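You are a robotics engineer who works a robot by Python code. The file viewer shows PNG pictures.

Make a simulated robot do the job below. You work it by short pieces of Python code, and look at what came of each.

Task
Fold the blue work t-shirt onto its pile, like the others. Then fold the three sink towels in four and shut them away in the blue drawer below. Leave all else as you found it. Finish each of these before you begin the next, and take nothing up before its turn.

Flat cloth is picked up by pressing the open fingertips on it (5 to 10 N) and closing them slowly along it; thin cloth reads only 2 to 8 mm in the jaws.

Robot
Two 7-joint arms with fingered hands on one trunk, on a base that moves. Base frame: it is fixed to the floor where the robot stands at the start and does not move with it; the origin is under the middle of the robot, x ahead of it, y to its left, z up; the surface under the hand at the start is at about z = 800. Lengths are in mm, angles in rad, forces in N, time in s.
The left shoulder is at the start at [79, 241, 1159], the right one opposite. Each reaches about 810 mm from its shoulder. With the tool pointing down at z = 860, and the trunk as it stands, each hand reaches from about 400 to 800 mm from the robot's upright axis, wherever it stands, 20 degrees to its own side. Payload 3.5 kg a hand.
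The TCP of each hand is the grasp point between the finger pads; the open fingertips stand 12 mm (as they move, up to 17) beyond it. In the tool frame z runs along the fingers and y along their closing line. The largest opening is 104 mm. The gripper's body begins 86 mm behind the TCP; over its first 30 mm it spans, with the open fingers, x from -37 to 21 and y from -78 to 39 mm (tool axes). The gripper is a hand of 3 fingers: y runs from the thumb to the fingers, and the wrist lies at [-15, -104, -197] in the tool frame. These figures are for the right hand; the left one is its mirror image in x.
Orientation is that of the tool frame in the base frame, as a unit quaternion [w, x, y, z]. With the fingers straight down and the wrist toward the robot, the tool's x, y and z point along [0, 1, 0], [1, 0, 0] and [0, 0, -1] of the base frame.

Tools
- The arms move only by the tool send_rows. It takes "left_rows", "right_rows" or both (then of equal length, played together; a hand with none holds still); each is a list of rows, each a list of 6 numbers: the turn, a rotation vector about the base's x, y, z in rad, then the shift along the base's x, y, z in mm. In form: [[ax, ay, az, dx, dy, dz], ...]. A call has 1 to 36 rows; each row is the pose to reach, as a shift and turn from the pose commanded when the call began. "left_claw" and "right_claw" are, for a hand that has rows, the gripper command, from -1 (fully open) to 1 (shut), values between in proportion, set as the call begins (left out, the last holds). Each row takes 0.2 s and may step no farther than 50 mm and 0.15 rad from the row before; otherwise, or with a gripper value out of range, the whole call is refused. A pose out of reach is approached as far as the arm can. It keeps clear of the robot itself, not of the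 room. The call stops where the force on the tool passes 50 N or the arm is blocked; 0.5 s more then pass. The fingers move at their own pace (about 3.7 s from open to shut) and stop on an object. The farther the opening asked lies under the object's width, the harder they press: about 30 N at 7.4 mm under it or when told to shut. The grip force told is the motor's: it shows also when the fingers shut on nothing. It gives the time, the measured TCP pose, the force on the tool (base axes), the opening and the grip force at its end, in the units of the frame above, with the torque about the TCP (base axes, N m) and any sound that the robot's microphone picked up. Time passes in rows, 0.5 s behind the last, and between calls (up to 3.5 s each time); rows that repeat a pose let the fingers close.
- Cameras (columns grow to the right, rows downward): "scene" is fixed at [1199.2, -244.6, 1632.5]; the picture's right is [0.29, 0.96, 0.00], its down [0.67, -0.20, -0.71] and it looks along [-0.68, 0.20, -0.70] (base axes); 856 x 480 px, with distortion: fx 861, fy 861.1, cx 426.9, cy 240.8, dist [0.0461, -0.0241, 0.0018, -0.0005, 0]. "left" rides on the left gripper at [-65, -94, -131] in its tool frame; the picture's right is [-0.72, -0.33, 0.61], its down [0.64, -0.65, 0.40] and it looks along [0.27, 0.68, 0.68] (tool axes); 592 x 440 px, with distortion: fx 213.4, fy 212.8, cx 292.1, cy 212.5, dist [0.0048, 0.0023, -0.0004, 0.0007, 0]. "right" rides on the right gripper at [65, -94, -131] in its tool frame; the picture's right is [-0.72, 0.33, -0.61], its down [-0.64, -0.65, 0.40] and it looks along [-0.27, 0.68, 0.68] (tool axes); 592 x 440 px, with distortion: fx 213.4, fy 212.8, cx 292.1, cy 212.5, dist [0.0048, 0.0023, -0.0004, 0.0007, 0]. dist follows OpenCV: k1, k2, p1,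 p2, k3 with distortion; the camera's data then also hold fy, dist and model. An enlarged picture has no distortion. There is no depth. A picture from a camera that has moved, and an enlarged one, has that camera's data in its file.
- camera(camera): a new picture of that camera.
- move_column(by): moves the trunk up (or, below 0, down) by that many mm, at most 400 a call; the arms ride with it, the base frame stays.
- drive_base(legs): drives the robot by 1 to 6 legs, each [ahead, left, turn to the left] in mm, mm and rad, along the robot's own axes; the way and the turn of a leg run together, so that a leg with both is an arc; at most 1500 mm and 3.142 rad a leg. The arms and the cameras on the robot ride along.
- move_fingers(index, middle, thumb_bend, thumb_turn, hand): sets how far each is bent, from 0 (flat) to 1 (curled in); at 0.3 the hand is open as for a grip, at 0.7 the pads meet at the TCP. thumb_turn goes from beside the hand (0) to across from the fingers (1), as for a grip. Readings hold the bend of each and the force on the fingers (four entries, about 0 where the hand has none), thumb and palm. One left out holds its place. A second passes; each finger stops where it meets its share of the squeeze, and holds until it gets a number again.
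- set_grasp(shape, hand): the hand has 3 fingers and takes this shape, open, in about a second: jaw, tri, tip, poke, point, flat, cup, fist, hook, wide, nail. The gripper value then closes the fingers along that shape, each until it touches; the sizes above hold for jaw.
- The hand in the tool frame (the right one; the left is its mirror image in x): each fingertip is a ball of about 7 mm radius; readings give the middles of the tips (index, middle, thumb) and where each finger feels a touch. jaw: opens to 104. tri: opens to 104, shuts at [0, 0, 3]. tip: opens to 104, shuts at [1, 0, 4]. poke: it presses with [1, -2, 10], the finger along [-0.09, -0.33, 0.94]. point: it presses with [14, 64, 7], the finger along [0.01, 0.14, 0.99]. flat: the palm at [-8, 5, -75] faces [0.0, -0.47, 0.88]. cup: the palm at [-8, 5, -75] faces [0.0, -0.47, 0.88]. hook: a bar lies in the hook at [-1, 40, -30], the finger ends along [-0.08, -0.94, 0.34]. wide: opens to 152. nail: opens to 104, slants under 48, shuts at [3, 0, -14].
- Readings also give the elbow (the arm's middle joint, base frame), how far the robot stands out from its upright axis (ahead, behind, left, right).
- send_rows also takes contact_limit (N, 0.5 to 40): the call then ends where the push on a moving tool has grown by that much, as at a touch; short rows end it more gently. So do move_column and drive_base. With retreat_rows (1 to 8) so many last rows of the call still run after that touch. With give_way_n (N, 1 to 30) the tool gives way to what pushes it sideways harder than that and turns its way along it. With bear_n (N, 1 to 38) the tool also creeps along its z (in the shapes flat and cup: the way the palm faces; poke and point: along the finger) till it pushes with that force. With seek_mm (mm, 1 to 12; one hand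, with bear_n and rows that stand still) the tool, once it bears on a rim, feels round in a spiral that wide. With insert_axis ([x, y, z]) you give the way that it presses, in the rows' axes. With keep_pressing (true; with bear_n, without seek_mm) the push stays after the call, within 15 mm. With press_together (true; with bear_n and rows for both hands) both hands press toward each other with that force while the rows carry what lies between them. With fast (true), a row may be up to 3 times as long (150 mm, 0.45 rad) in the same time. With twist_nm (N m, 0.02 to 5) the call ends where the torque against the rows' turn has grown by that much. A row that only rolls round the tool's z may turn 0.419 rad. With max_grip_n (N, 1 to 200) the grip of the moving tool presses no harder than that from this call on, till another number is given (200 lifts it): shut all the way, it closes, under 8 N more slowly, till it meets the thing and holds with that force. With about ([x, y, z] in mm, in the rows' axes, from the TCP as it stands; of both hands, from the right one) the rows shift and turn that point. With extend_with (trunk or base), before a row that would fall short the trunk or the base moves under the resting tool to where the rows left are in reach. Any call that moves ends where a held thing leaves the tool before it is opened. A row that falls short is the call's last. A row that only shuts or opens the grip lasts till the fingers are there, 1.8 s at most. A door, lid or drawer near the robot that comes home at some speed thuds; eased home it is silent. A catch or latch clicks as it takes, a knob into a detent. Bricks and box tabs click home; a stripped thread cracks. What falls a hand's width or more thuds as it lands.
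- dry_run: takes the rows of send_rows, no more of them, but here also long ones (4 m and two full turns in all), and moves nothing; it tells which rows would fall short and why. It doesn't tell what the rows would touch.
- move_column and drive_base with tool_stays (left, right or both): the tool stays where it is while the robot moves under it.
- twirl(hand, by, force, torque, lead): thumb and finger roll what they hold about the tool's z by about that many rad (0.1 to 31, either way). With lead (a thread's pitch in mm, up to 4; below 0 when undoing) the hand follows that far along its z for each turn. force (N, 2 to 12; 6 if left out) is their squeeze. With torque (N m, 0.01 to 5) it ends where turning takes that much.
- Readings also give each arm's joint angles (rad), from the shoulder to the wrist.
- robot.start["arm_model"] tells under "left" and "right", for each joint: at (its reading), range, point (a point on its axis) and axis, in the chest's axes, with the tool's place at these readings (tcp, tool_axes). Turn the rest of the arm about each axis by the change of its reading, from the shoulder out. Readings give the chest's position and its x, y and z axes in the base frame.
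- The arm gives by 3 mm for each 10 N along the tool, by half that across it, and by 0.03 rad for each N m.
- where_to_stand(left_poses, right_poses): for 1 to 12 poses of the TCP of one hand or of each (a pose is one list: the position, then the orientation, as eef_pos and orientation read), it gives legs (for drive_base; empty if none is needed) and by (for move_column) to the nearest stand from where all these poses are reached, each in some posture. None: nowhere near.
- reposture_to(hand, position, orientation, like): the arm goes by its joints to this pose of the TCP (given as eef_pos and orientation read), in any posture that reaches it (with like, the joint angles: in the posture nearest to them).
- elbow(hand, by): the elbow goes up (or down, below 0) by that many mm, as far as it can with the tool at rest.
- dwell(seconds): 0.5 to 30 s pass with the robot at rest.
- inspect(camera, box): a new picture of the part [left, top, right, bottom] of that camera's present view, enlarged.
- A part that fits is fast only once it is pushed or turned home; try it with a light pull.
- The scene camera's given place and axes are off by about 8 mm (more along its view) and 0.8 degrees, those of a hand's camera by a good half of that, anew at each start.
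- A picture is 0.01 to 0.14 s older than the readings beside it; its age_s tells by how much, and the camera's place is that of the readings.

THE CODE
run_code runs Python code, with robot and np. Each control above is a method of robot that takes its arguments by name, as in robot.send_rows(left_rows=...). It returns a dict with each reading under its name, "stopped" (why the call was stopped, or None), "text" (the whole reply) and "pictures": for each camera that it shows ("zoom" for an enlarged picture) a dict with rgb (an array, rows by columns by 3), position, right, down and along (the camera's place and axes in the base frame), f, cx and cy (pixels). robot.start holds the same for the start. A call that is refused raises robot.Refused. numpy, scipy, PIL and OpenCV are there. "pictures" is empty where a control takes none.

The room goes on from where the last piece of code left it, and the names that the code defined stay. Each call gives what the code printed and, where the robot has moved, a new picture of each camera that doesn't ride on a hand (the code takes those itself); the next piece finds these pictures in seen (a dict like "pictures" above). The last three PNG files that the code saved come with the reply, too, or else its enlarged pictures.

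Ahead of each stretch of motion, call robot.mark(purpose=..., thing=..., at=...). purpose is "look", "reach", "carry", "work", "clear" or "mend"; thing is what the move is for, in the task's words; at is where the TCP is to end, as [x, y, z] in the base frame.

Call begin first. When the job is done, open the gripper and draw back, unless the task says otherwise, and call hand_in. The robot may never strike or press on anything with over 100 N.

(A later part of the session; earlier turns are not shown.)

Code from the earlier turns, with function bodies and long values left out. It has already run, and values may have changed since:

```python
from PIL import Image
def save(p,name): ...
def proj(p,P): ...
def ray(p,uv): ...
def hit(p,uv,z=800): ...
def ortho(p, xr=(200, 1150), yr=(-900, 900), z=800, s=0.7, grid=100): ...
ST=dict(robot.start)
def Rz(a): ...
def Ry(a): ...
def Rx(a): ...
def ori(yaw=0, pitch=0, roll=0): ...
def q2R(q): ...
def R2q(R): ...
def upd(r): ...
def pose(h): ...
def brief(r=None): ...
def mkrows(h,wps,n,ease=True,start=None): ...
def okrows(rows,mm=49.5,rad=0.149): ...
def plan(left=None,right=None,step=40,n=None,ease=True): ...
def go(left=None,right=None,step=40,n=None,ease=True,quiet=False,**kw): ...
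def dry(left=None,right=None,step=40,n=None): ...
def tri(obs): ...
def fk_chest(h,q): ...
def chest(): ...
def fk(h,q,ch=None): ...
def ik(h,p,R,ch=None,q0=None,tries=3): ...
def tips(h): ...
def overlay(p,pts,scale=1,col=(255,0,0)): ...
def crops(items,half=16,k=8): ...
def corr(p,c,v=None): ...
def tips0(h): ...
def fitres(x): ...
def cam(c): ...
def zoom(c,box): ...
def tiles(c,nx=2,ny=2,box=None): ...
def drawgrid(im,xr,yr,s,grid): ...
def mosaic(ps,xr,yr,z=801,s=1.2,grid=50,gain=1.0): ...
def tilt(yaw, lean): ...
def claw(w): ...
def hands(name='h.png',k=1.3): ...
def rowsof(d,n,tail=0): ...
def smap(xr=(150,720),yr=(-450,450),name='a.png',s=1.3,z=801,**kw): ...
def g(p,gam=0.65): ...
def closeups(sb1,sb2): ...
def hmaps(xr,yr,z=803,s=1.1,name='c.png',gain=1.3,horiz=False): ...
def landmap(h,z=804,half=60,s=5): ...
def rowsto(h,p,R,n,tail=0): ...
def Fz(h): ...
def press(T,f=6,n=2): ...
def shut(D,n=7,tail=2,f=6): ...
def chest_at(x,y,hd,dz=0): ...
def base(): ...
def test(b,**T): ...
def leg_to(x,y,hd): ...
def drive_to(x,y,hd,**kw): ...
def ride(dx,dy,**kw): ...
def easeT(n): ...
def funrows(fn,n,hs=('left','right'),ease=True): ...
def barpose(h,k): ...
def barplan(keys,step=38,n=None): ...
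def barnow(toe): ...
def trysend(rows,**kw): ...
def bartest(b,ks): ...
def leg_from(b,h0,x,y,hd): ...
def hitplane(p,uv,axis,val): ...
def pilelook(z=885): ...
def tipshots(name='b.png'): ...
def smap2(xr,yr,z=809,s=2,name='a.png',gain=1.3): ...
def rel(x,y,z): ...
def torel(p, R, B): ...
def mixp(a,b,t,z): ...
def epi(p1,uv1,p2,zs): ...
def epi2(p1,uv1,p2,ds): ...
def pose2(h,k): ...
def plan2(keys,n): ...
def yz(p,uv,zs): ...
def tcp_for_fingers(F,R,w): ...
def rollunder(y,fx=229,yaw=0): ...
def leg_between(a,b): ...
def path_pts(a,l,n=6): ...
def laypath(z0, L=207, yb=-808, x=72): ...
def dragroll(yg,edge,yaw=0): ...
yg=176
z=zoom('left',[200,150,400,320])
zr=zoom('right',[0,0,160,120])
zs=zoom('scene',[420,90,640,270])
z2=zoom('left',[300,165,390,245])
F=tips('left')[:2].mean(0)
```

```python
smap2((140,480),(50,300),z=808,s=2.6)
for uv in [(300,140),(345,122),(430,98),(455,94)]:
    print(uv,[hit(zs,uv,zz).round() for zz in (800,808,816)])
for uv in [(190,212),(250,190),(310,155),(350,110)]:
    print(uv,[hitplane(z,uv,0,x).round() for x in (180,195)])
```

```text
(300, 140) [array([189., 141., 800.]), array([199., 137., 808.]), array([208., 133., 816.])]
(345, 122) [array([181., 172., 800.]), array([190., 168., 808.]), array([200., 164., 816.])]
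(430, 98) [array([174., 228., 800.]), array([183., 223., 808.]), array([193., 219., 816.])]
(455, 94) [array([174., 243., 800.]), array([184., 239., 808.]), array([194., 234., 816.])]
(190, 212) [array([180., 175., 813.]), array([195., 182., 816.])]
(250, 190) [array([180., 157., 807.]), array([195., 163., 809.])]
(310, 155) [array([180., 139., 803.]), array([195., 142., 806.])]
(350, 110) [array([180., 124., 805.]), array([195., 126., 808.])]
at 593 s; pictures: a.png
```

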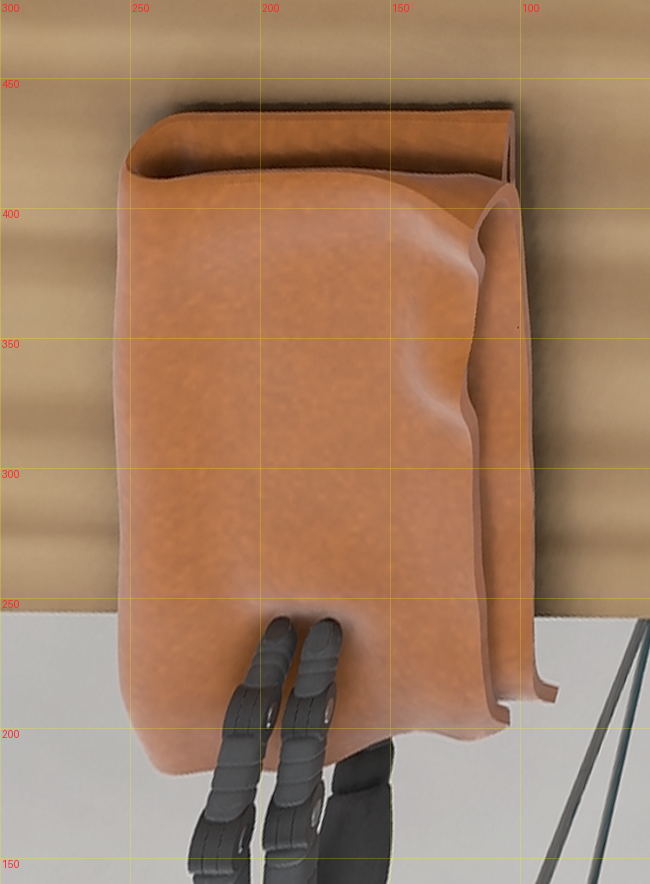

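```python
robot.mark(purpose='reach',thing='orange sink towel',at=[225,yg,788])
L=[(tcp_for_fingers((239,yg,820),ori(0,64),65),ori(0,64)),(tcp_for_fingers((240,yg,821),ori(0,72),57),ori(0,72))]
r=trysend(plan(L,None,n=5),left_claw=claw(57))
print(tips('left'))
z3=zoom('left',[200,130,420,330]);Image.fromarray((255*(z3['rgb']/255.)**0.6).astype(np.uint8)).resize((1184,888),Image.LANCZOS).save('b.png')
```

```text
left [223.7 175.9 787.6] z [ 0.95  0.   -0.31] y [ 0.31 -0.    0.95] F [-1.1, 1.5, 0.6] w 58.2 g 0.1 q [0.51, 0.442, -1.384, 1.45, -1.573, -1.391, 2.122]
right [ 205.9 -196.5  930.6] z [ 0.  0. -1.] y [ 1.   -0.02  0.  ] F [0.0, 0.8, 0.0] w 36.2 g 0.0 q [1.03, 1.031, -0.857, 2.211, 0.798, -1.475, 0.979]
t 594.8 base [-282.2, 67.1, -0.015] chest [-224.1, 65.6, 1162.6] [0.9863, -0.0129, -0.1646] [-257.0, 498.0]
[[238.8372 169.5924 821.8892]
 [238.7949 187.0941 820.6499]
 [215.1932 176.0272 752.6103]]
at 595 s; pictures: scene, b.png
```

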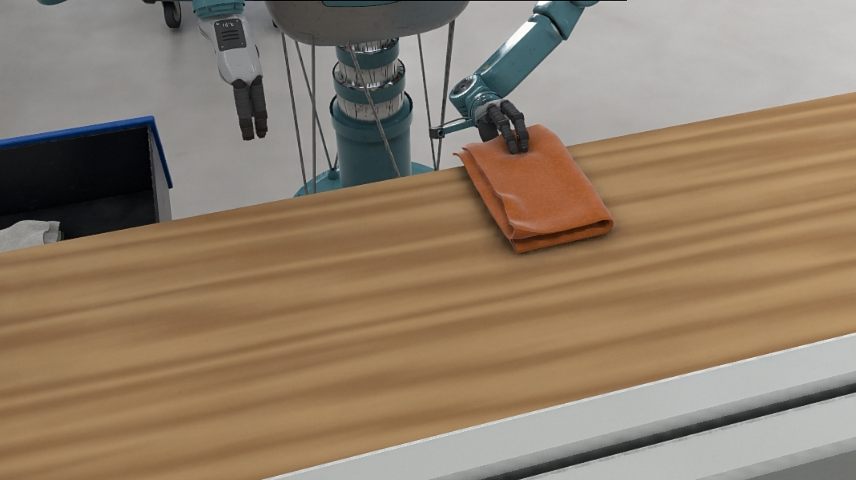

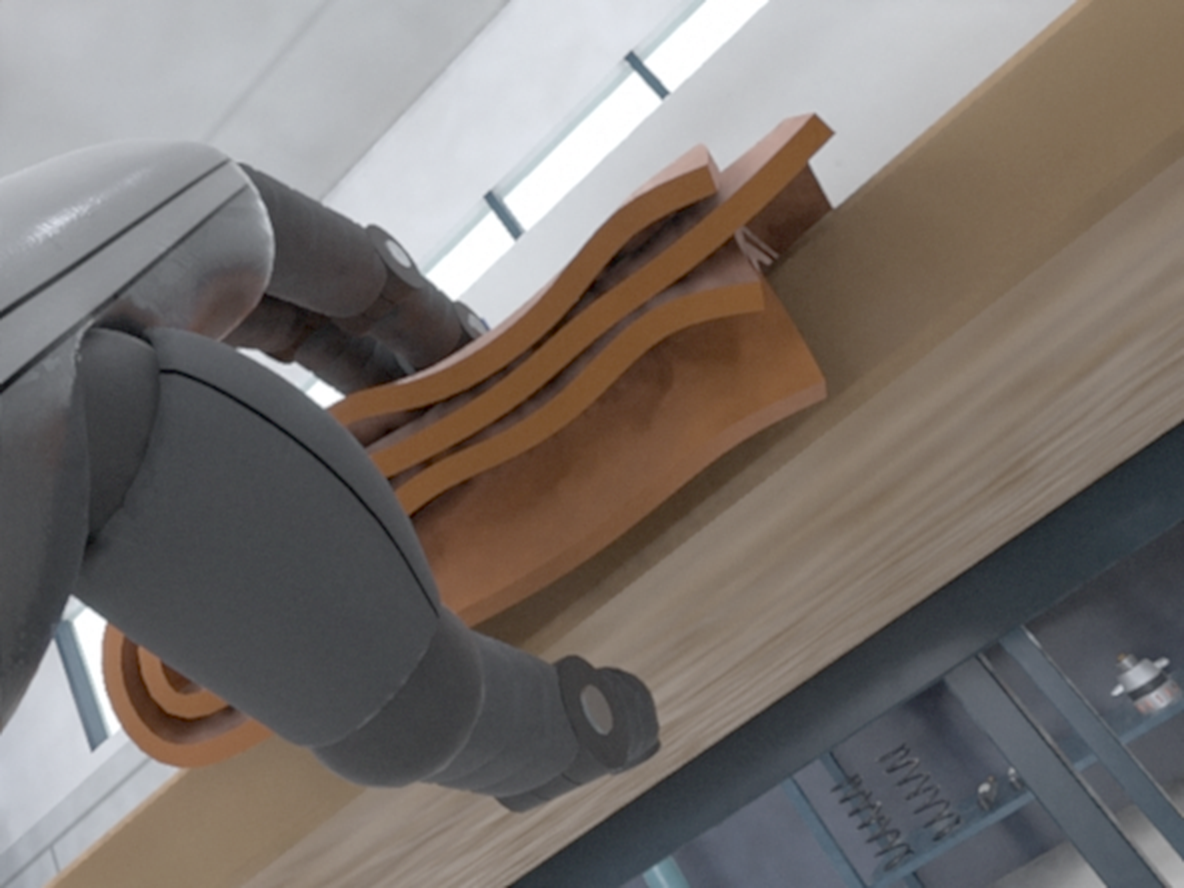

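```python
print(tri([(z2,(863/2,621/2)),(z3,(824/2,380/2))]))
print(tri([(z2,(742/2,422/2)),(z3,(760/2,279/2))]))
print(tri([(z2,(900/2,53/2)),(z3,(833/2,132/2))]))
print(tri([(z2,(617/2,187/2)),(z3,(717/2,190/2))]))
for x in (220,225,230):
    print(x,hitplane(z3,(1000/2,285/2),0,x).round(1),hitplane(z3,(600/2,603/2),0,x).round(1),hitplane(z2,(1100/2,402/2),0,x).round(1),'top',hitplane(z3,(950/2,108/2),0,x).round(1),hitplane(z2,(910/2,12/2),0,x).round(1))
for x in (200,205,210,215): print(hitplane(z3,(470/2,625/2),0,x).round(1),hitplane(z,(272,330),0,x).round(1))
```

```text
(array([200.4765, 114.5549, 771.4567]), [array([-2. ,  1.7]), array([ 0.9, -0.8])])
(array([190.9097, 111.8995, 785.3195]), [array([-1.6,  1.4]), array([ 0.7, -0.6])])
(array([194.1932,  91.6027, 796.1695]), [array([-2.2,  1.8]), array([ 0.9, -0.8])])
(array([193.0079, 108.3274, 800.849 ]), [array([-1.4,  1.2]), array([ 0.6, -0.5])])
220 [220.   87.5 771.2] [220.  168.4 770.3] [220.   93.8 772. ] top [220.   74.  797.9] [220.   85.9 800.2]
225 [225.   86.8 772.3] [225.  170.4 771.4] [225.   93.4 771.6] top [225.   72.9 799.8] [225.   85.2 800.7]
230 [230.   86.1 773.5] [230.  172.3 772.5] [230.   93.  771.3] top [230.   71.7 801.8] [230.   84.6 801.2]
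[200.  181.5 775.8] [200.  186.1 774.4]
[205.  184.2 777.3] [205.  188.6 774.1]
[210.  186.9 778.7] [210.  191.1 773.8]
[215.  189.6 780.2] [215.  193.6 773.6]
at 595 s; pictures: none, as the robot has not moved
```

```python
def tcp_for_thumb(T,R,w): return np.array(T,float)+R[:,1]*(w/2+7.5)-R[:,2]*2.7
robot.mark(purpose='reach',thing='orange sink towel',at=[216,yg,812])
L=[(tcp_for_thumb((212.5,yg,768),ori(0,68),48),ori(0,68)),(tcp_for_thumb((208,yg,788),ori(0,58),30),ori(0,58))]
print([w[0].round() for w in L])
rows=plan(L,None,n=7);rows['left_rows']+= [rows['left_rows'][-1]]
r=trysend(rows,left_claw=claw(30))
print(tips('left'))
z4=zoom('left',[200,130,420,330]);Image.fromarray((255*(z4['rgb']/255.)**0.6).astype(np.uint8)).resize((1184,888),Image.LANCZOS).save('b.png')
```

```text
[array([222., 176., 798.]), array([218., 176., 809.])]
left [217.6 175.7 808.5] z [ 0.85 -0.   -0.53] y [ 0.53 -0.    0.85] F [-1.1, 1.0, 0.4] w 18.9 g 1.3 q [0.492, 0.555, -1.306, 1.808, -1.262, -1.257, 1.806]
right [ 205.9 -196.6  930.5] z [ 0.  0. -1.] y [ 1.   -0.02  0.  ] F [0.2, 0.8, -0.2] w 36.2 g 0.0 q [1.03, 1.031, -0.857, 2.211, 0.798, -1.475, 0.979]
t 597.0 base [-282.2, 67.1, -0.015] chest [-224.1, 65.6, 1162.6] [0.9863, -0.0129, -0.1647] [-257.0, 498.0]
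[[228.8696 169.6239 821.2341]
 [229.0808 187.0255 820.6022]
 [211.5505 176.5626 795.0665]]
at 597 s; pictures: scene, b.png
```

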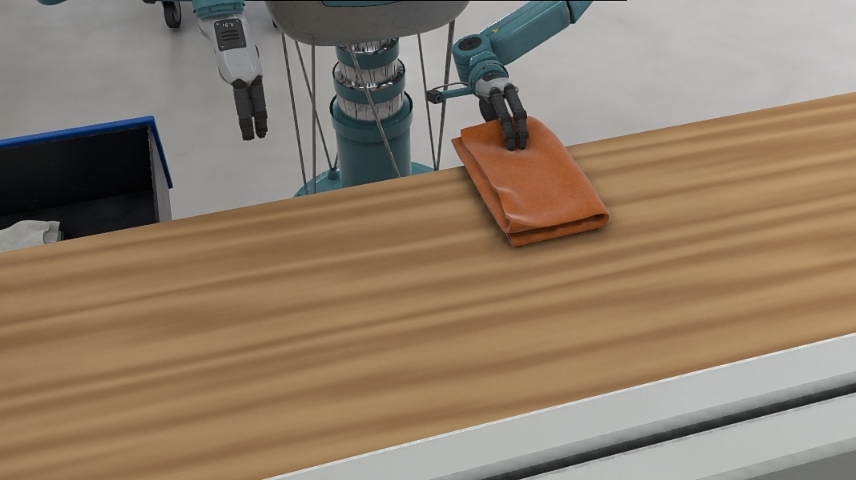

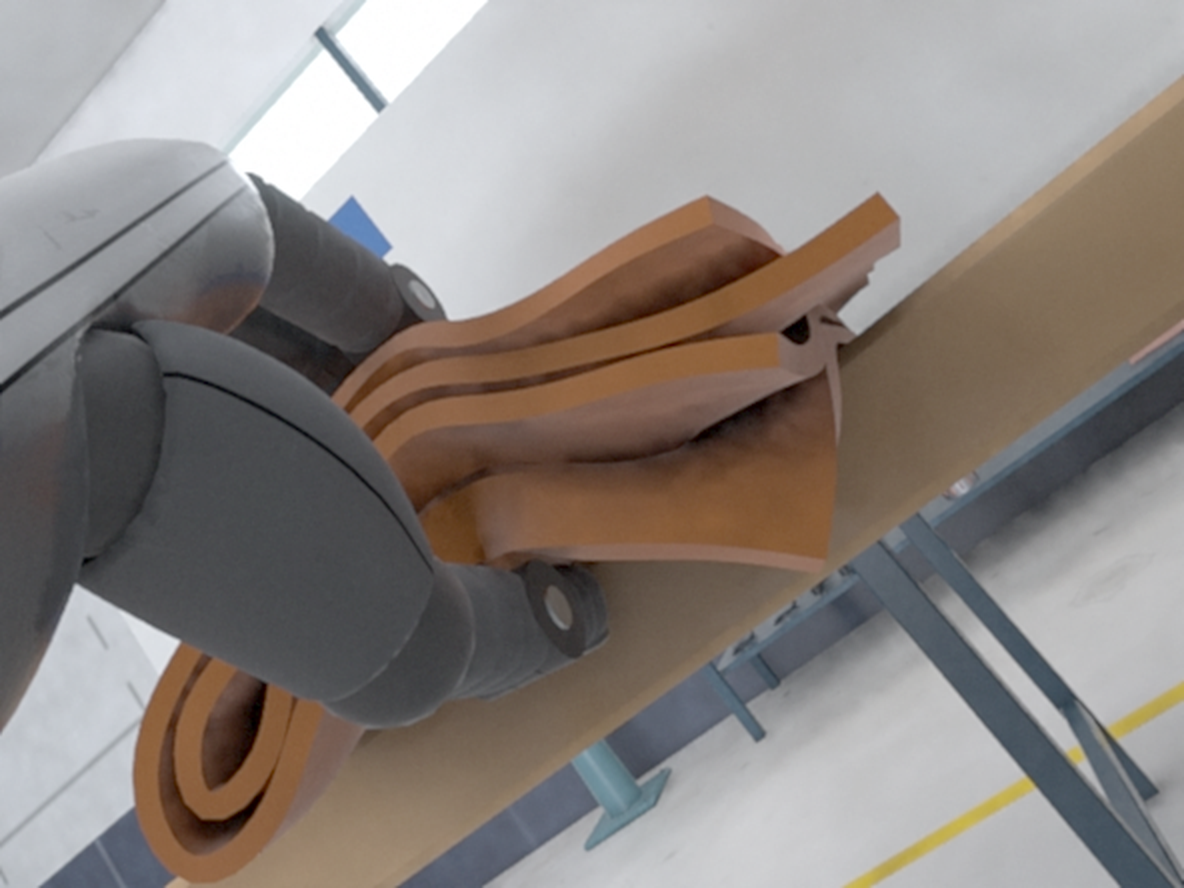

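```python
shut({'left':np.array([217,yg,815])-pose('left')[0]},n=5,tail=4,f=None)
print(tips('left'))
z4=zoom('left',[200,130,420,330]);Image.fromarray((255*(z4['rgb']/255.)**0.6).astype(np.uint8)).resize((1184,888),Image.LANCZOS).save('b.png')
```

```text
left [217.4 176.1 815. ] z [ 0.85 -0.   -0.53] y [ 0.53 -0.    0.85] F [-0.2, 0.7, 0.5] w 9.0 g 29.9 q [0.492, 0.564, -1.3, 1.834, -1.253, -1.257, 1.785]
right [ 205.9 -196.6  930.5] z [ 0.  0. -1.] y [ 1.   -0.02  0.  ] F [0.3, 0.8, -0.2] w 36.2 g 0.0 q [1.03, 1.031, -0.857, 2.211, 0.798, -1.475, 0.979]
t 599.4 base [-282.2, 67.1, -0.015] chest [-224.1, 65.6, 1162.6] [0.9863, -0.0129, -0.1647] [-257.0, 498.0]
[[227.5142 171.0409 823.6254]
 [226.6693 186.0432 823.7603]
 [215.4112 175.2233 809.7516]]
at 600 s; pictures: scene, b.png
```

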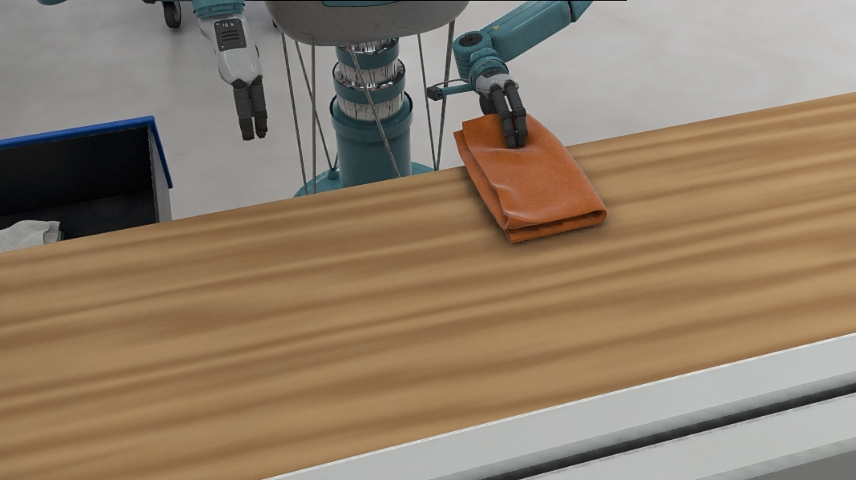

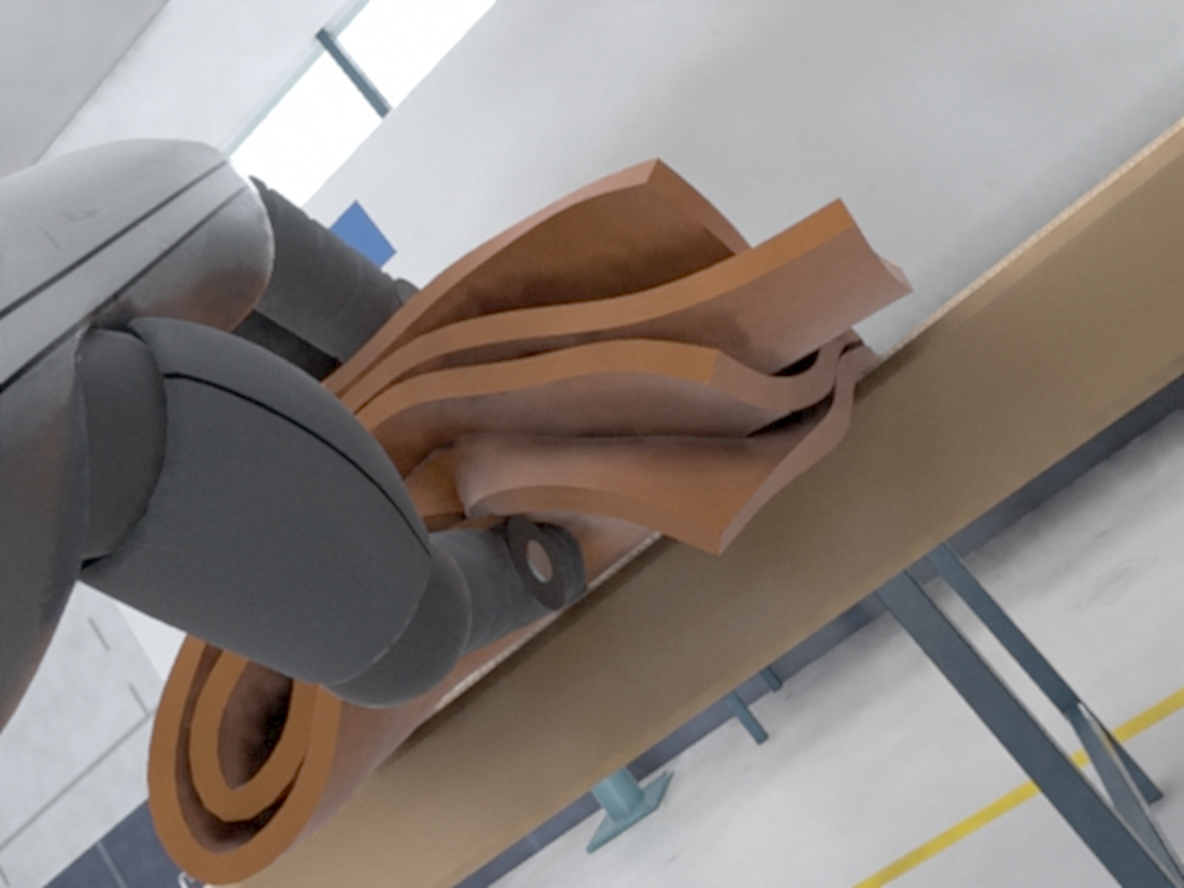

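```python
robot.mark(purpose='carry',thing='orange sink towel',at=[72,-582,693])
L=[((222,yg,850),ori(0,50)),((268,yg,950),ori(0,36)),((316,yg,1060),ori(0,22))]
r=trysend(plan(L,None,step=30))
A=(*base()[0],base()[1]);B=(-152,-98,-81)
l=leg_between(A,B);print(l)
for p,h in path_pts(A,l,8):
    R=Rz(h)
    lh=p+(R@np.array([598,117,0]))[:2];rh=p+(R@np.array([492,-255,0]))[:2]
    print(p.round(),round(h),'corner dist',np.hypot(*(p-np.array([-103,-345]))).round(),'L',lh.round(),'R',rh.round())
hands()
zs=zoom('scene',[440,0,700,230]);Image.fromarray(zs['rgb']).save('a.png')
zl=zoom('left',[230,170,490,390]);Image.fromarray(zl['rgb']).save('b.png')
```

```text
left [ 316.   176.2 1059.1] z [ 0.38 -0.   -0.92] y [0.92 0.   0.38] F [-1.5, 0.7, -1.6] w 6.1 g 30.2 q [1.216, 0.393, -0.782, 1.981, 0.283, -1.712, 0.866]
right [ 206.1 -196.6  930.4] z [ 0.  0. -1.] y [ 1.   -0.02  0.  ] F [-0.4, 1.1, -1.0] w 36.2 g 0.0 q [1.031, 1.031, -0.855, 2.213, 0.798, -1.477, 0.979]
t 602.2 base [-282.2, 67.0, -0.015] chest [-223.8, 65.6, 1162.2] [0.9862, -0.0129, -0.1652] [-257.0, 498.0]
[224.31894608170404, -42.99773821934439, -1.4007161264641843]
[-255.   59.] -11 corner dist 431.0 L [354.  62.] R [ 181. -284.]
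[-229.   46.] -21 corner dist 411.0 L [371. -57.] R [ 140. -367.]
[-207.   29.] -31 corner dist 388.0 L [ 367. -177.] R [  85. -442.]
[-187.    8.] -41 corner dist 363.0 L [ 342. -295.] R [  18. -506.]
[-171.  -16.] -51 corner dist 336.0 L [ 297. -406.] R [ -59. -558.]
[-160.  -42.] -61 corner dist 309.0 L [ 233. -508.] R [-144. -596.]
[-154.  -70.] -71 corner dist 280.0 L [ 152. -597.] R [-234. -618.]
[-152.  -98.] -81 corner dist 252.0 L [  57. -670.] R [-327. -624.]
at 603 s; pictures: scene, h.png, a.png, b.png
```

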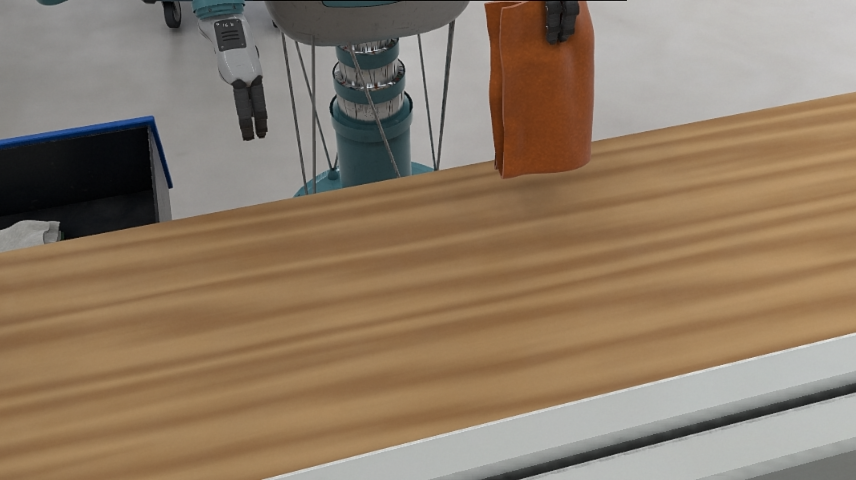

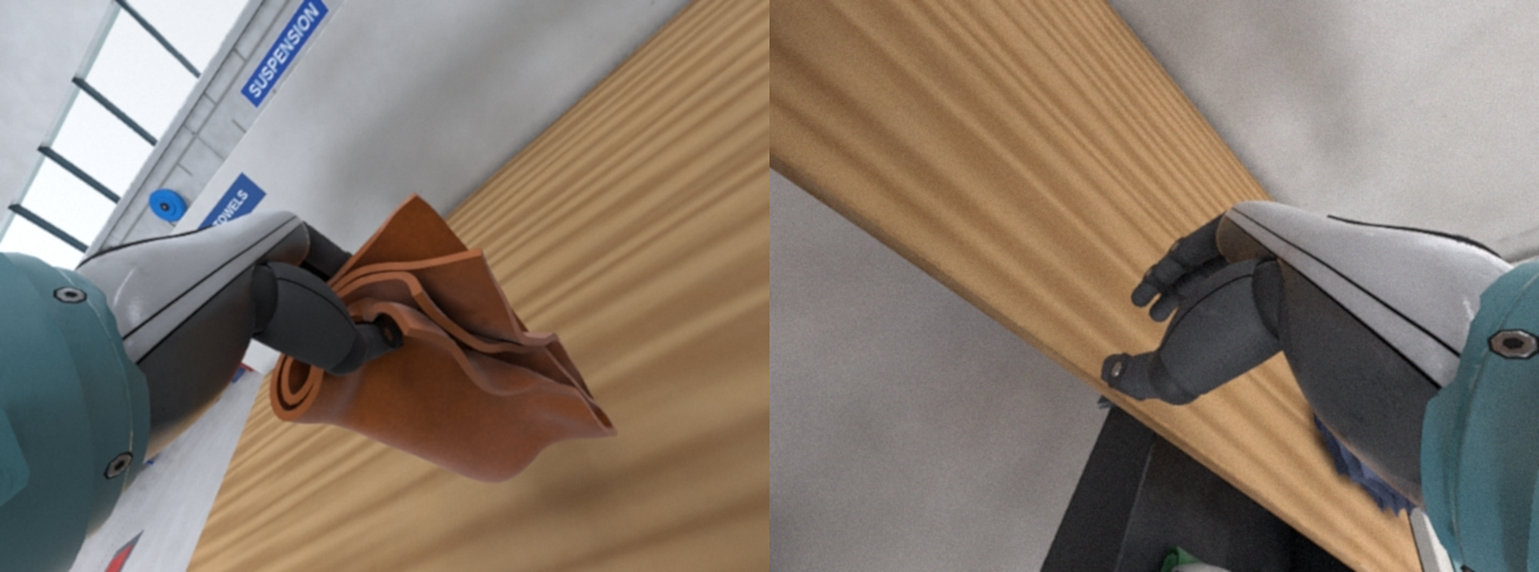

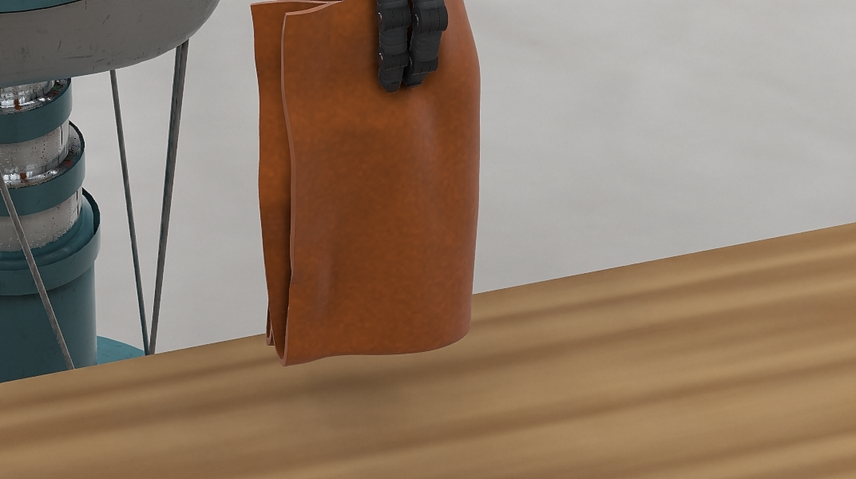

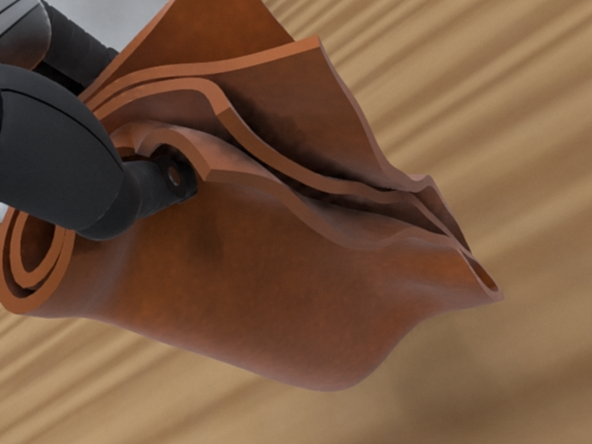

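```python
print(tri([(zs,(269,345)),(zl,(500,298))]));print(hitplane(zs,(285,365),0,345),hitplane(zs,(465,337),0,335))
print(tri([(zs,(251,5)),(zl,(318,38))]))
r=drive_to(-152,-98,-81)
hands()
zl=zoom('left',[230,130,490,390]);Image.fromarray((255*(zl['rgb']/255.)**0.7).astype(np.uint8)).resize((1036,777),Image.LANCZOS).save('b.png')
```

```text
(array([316.9959, 112.1766, 861.1602]), [array([ 2.2, -0.3]), array([ 3.2, -0.5])])
[345.     111.2356 866.3829] [335.     245.1399 850.2552]
(array([ 273.8078,  102.5577, 1087.8158]), [array([-0.1,  0. ]), array([-0.4,  0.1])])
leg [224.319 -42.998  -1.401]
left [  35.4 -677.4 1059.4] z [ 0.05 -0.37 -0.93] y [ 0.13 -0.92  0.38] F [-0.4, 0.3, -0.9] w 3.5 g 30.1 q [1.218, 0.389, -0.78, 1.977, 0.286, -1.714, 0.866]
right [-348.8 -619.8  930.4] z [ 0. -0. -1.] y [ 0.12 -0.99  0.  ] F [0.8, -0.2, -0.6] w 36.2 g 0.1 q [1.03, 1.033, -0.855, 2.213, 0.798, -1.475, 0.979]
t 610.2 base [-153.2, -102.2, -1.444] chest [-148.3, -157.8, 1162.3] [0.1234, -0.9785, -0.165] [-256.0, 498.0]
(array([-153.2, -102.2]), np.float64(-82.80746818924747))
at 611 s; pictures: scene, h.png, b.png
```

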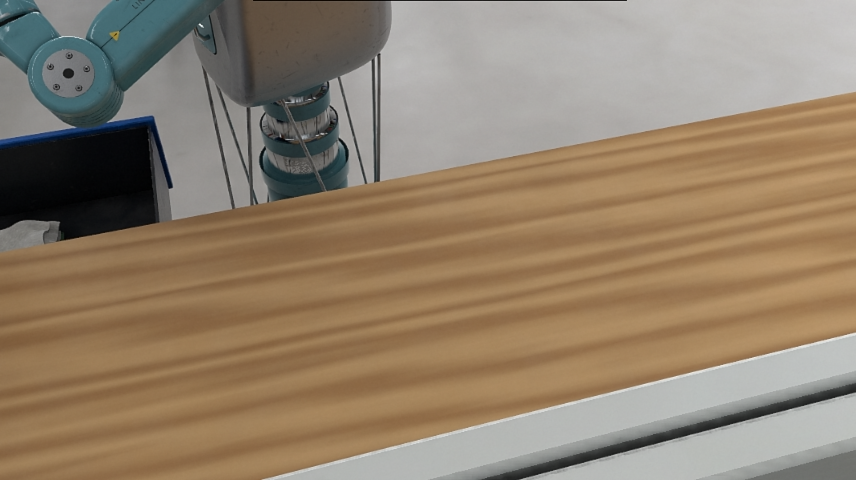

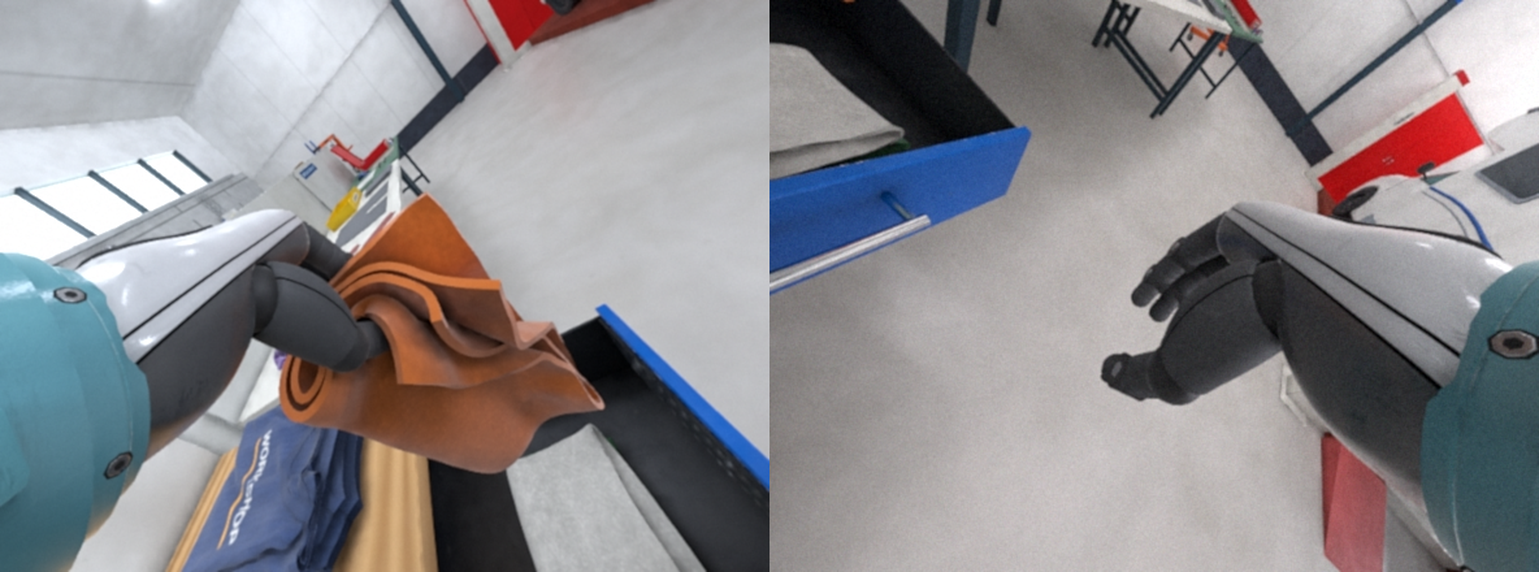

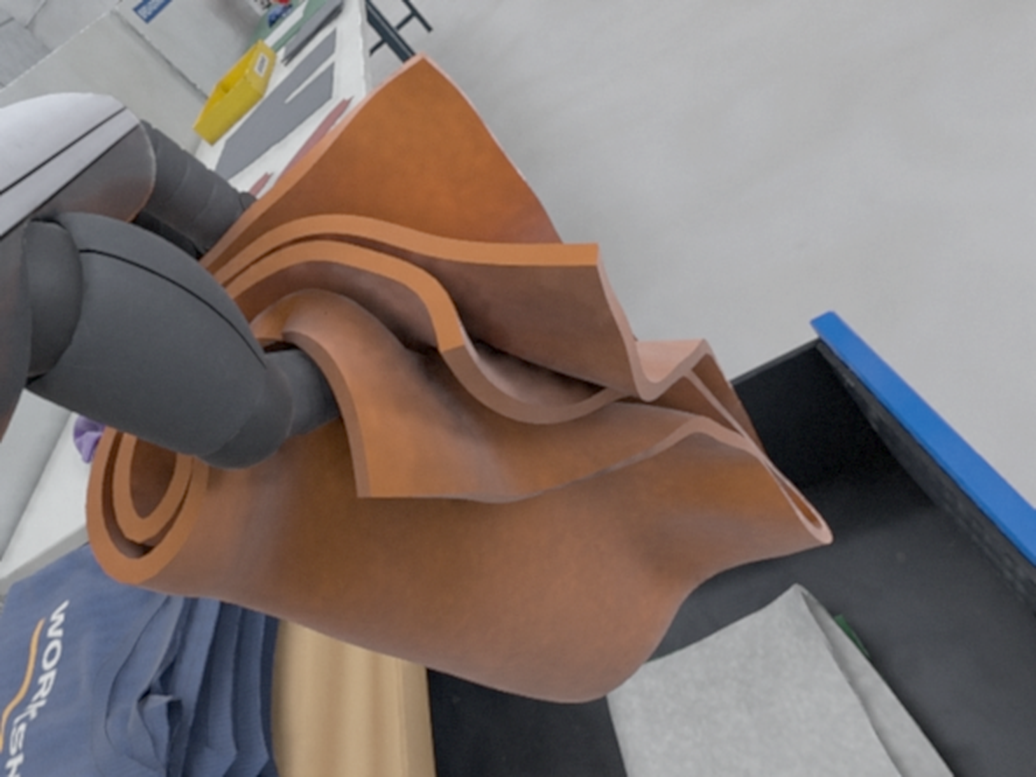

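```python
L=laypath(661,L=201,yb=-780)
L[-2]=((72,-598,752),ori(-90,14));L[-1]=((72,-578,718),ori(-90,12))
print([w[0] for w in L])
r=trysend(plan(L,None,n=17))
hands()
zl=zoom('left',[230,130,490,390]);Image.fromarray((255*(zl['rgb']/255.)**0.6).astype(np.uint8)).resize((1036,777),Image.LANCZOS).save('b.png')
hmaps((-110,260),(-880,-480),z=680,s=1.7,horiz=True,gain=1.8)
```

```text
[(72, -745, 972), (72, -760, 870), (72, -710, 842), (72, -650, 803), (72, -598, 752), (72, -578, 718)]
left [  71.5 -577.9  717.6] z [-0.   -0.2  -0.98] y [ 0.   -0.98  0.2 ] F [0.4, -0.3, 0.2] w 3.5 g 30.4 q [0.457, 0.627, -0.873, 1.855, -0.044, -0.967, 0.962]
right [-349.2 -620.   930.3] z [ 0. -0. -1.] y [ 0.12 -0.99  0.  ] F [0.7, 0.1, -0.4] w 36.2 g 0.1 q [1.031, 1.033, -0.855, 2.213, 0.799, -1.477, 0.979]
t 616.5 base [-153.2, -102.3, -1.444] chest [-148.7, -158.2, 1161.9] [0.1233, -0.9785, -0.1654] [-256.0, 498.0]
at 618 s; pictures: scene, h.png, b.png, c.png
```

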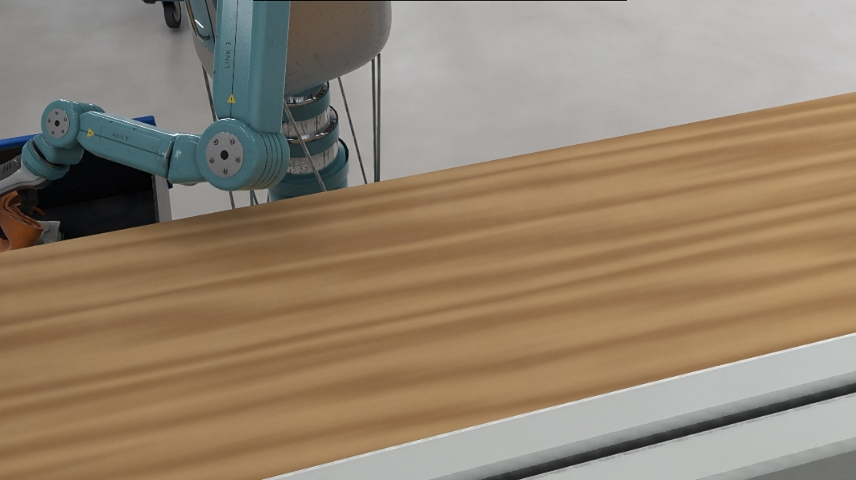

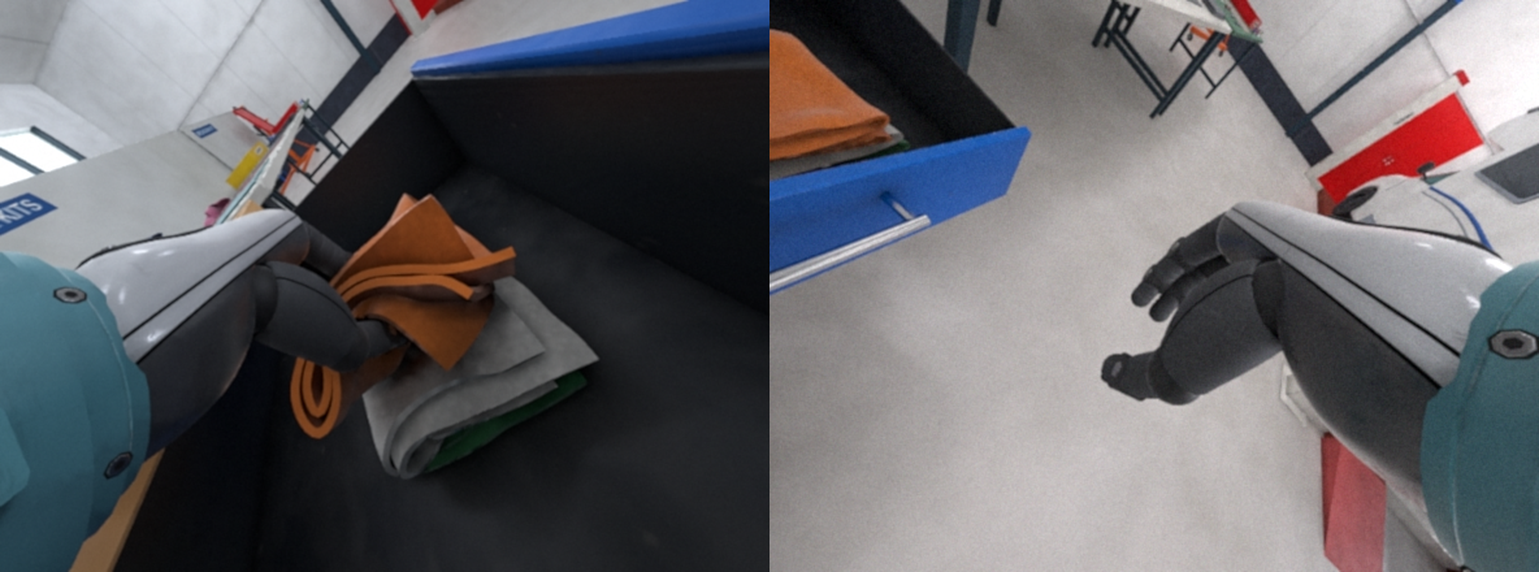

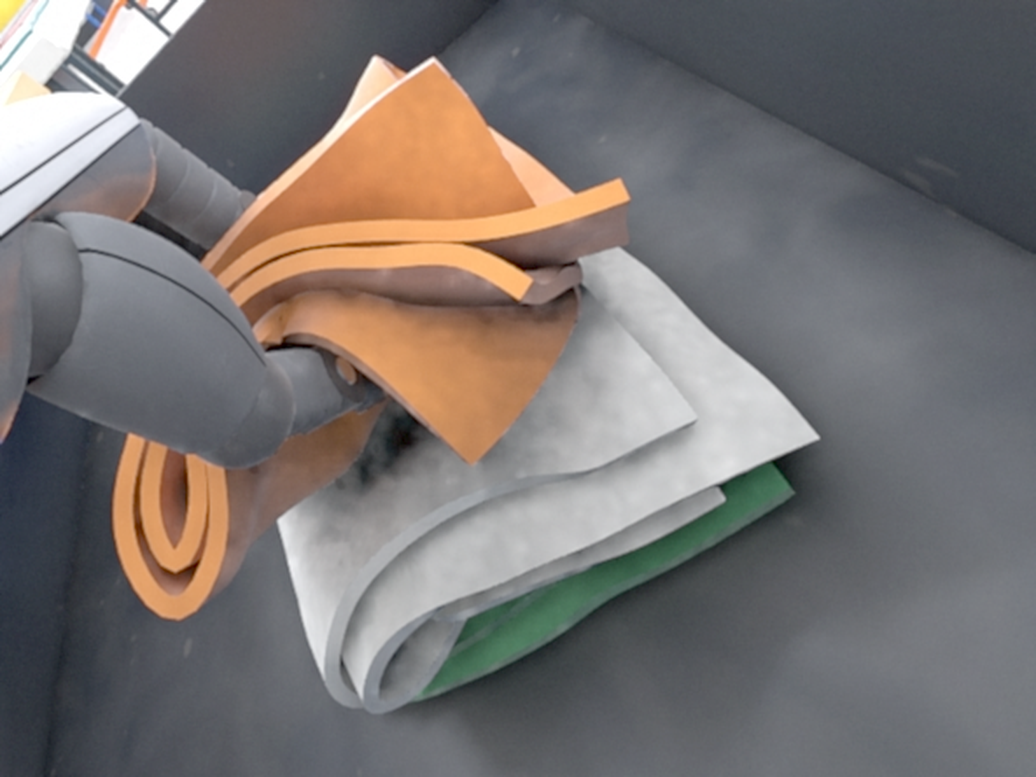

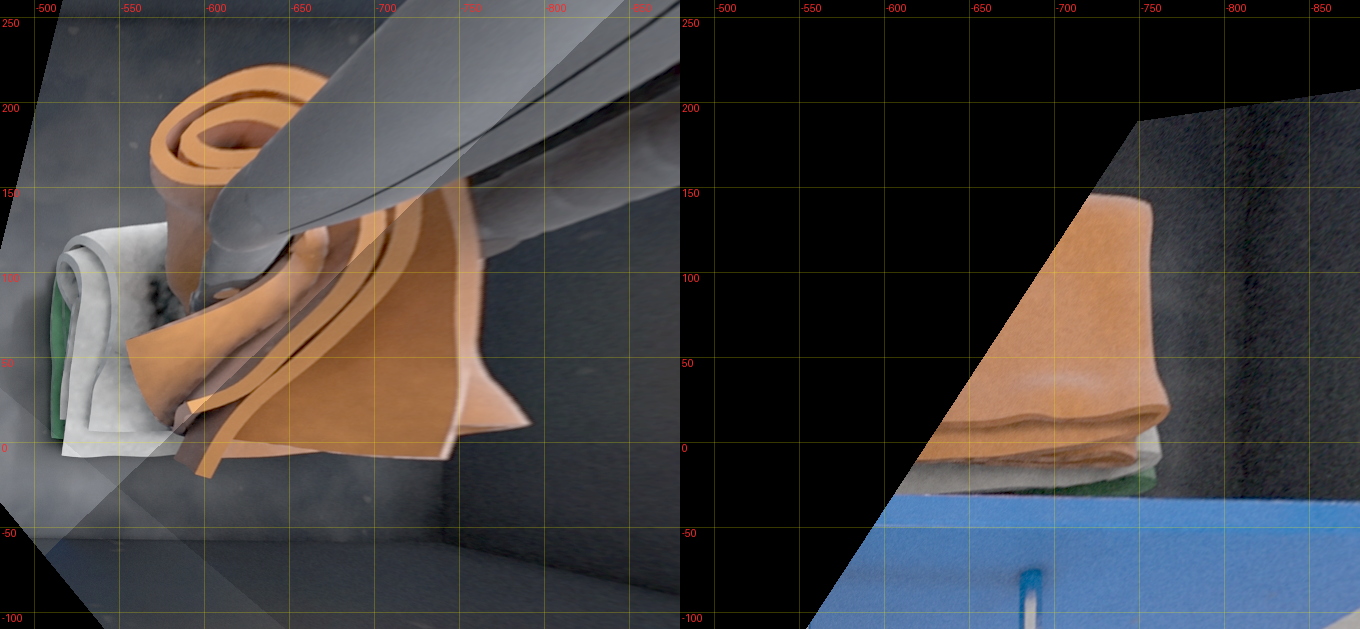

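```python
r=trysend(plan([((72,-577,696),ori(-90,17))],None,n=3))
robot.mark(purpose='clear',thing='orange sink towel',at=[72,-532,760])
pl=pose('left')[0]
r=upd(robot.send_rows(left_rows=rowsof([0,20,3],7,1),left_claw=claw(56)));brief(r)
zl=zoom('left',[230,130,490,390]);Image.fromarray((255*(zl['rgb']/255.)**0.6).astype(np.uint8)).resize((1036,777),Image.LANCZOS).save('b.png')
```

```text
left [  71.8 -577.4  696.5] z [-0.   -0.29 -0.96] y [-0.01 -0.96  0.29] F [1.0, 0.5, -0.5] w 3.5 g 30.1 q [0.386, 0.611, -0.876, 1.791, -0.241, -0.827, 1.07]
right [-349.2 -620.   930.3] z [ 0. -0. -1.] y [ 0.12 -0.99  0.  ] F [0.6, -0.7, -0.7] w 36.2 g 0.0 q [1.031, 1.033, -0.855, 2.213, 0.799, -1.477, 0.979]
t 618.8 base [-153.2, -102.3, -1.444] chest [-148.7, -158.2, 1161.8] [0.1233, -0.9785, -0.1655] [-256.0, 498.0]
left [  71.9 -557.4  699.5] z [-0.   -0.29 -0.96] y [-0.01 -0.96  0.29] F [0.5, 0.4, 0.0] w 57.0 g 0.1 q [0.33, 0.641, -0.864, 1.862, -0.271, -0.852, 1.084]
right [-349.2 -620.   930.3] z [ 0. -0. -1.] y [ 0.12 -0.99  0.  ] F [0.9, -0.6, -0.6] w 36.2 g 0.0 q [1.031, 1.033, -0.855, 2.213, 0.799, -1.477, 0.979]
t 620.6 base [-153.2, -102.3, -1.444] chest [-148.7, -158.2, 1161.8] [0.1233, -0.9785, -0.1655] [-256.0, 498.0]
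at 621 s; pictures: scene, b.png
```

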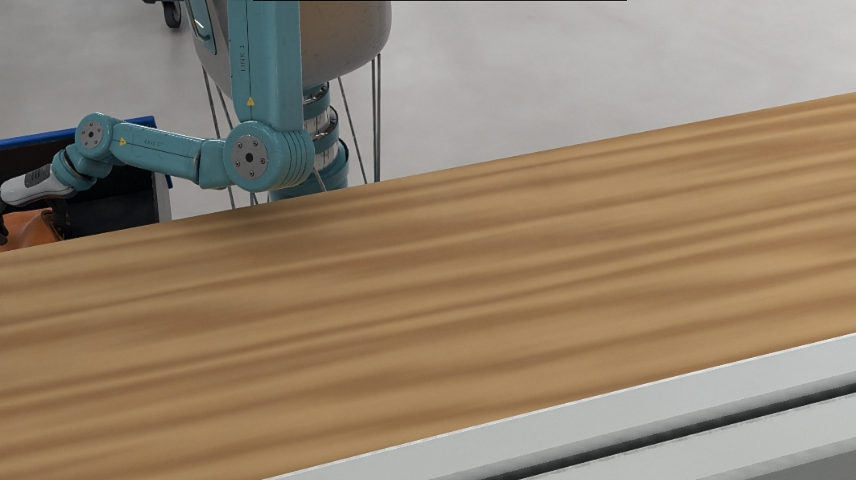

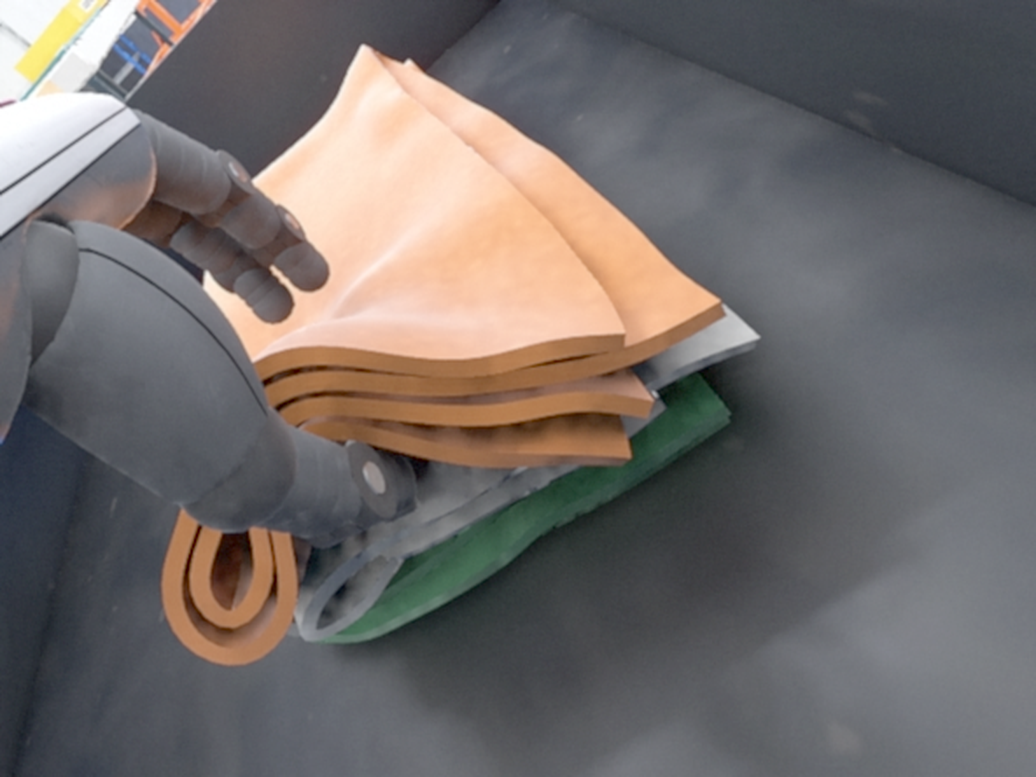

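```python
print(ST['left_elbow'])
L=[(pl+[0,30,4],ori(-90,14)),(pl+[0,50,12],ori(-90,9)),(pl+[0,50,60],ori(-90,4)),((72,-550,810),ori(-88,2)),((60,-585,900),ori(-86,0))]
r=trysend(plan(L,None,step=25))
hands()
hmaps((-110,260),(-880,-480),z=682,s=1.7,horiz=True,gain=1.8)
zl=zoom('left',[300,130,540,380]);Image.fromarray((255*(zl['rgb']/255.)**0.7).astype(np.uint8)).resize((1036,777),Image.LANCZOS).save('b.png')
```

```text
[261.0, -187.0, 910.0]
left [  59.9 -585.   900.6] z [ 0.01 -0.   -1.  ] y [ 0.07 -1.    0.  ] F [0.2, 1.2, -0.1] w 56.6 g 0.0 q [0.866, 0.543, -0.737, 2.101, 0.456, -1.717, 0.833]
right [-349.1 -620.   930.3] z [ 0. -0. -1.] y [ 0.12 -0.99  0.  ] F [0.5, -0.2, -0.7] w 36.2 g 0.1 q [1.03, 1.031, -0.857, 2.211, 0.798, -1.475, 0.979]
t 623.7 base [-153.2, -102.3, -1.444] chest [-148.7, -158.0, 1162.4] [0.1233, -0.9786, -0.165] [-256.0, 498.0]
at 624 s; pictures: scene, h.png, c.png, b.png
```

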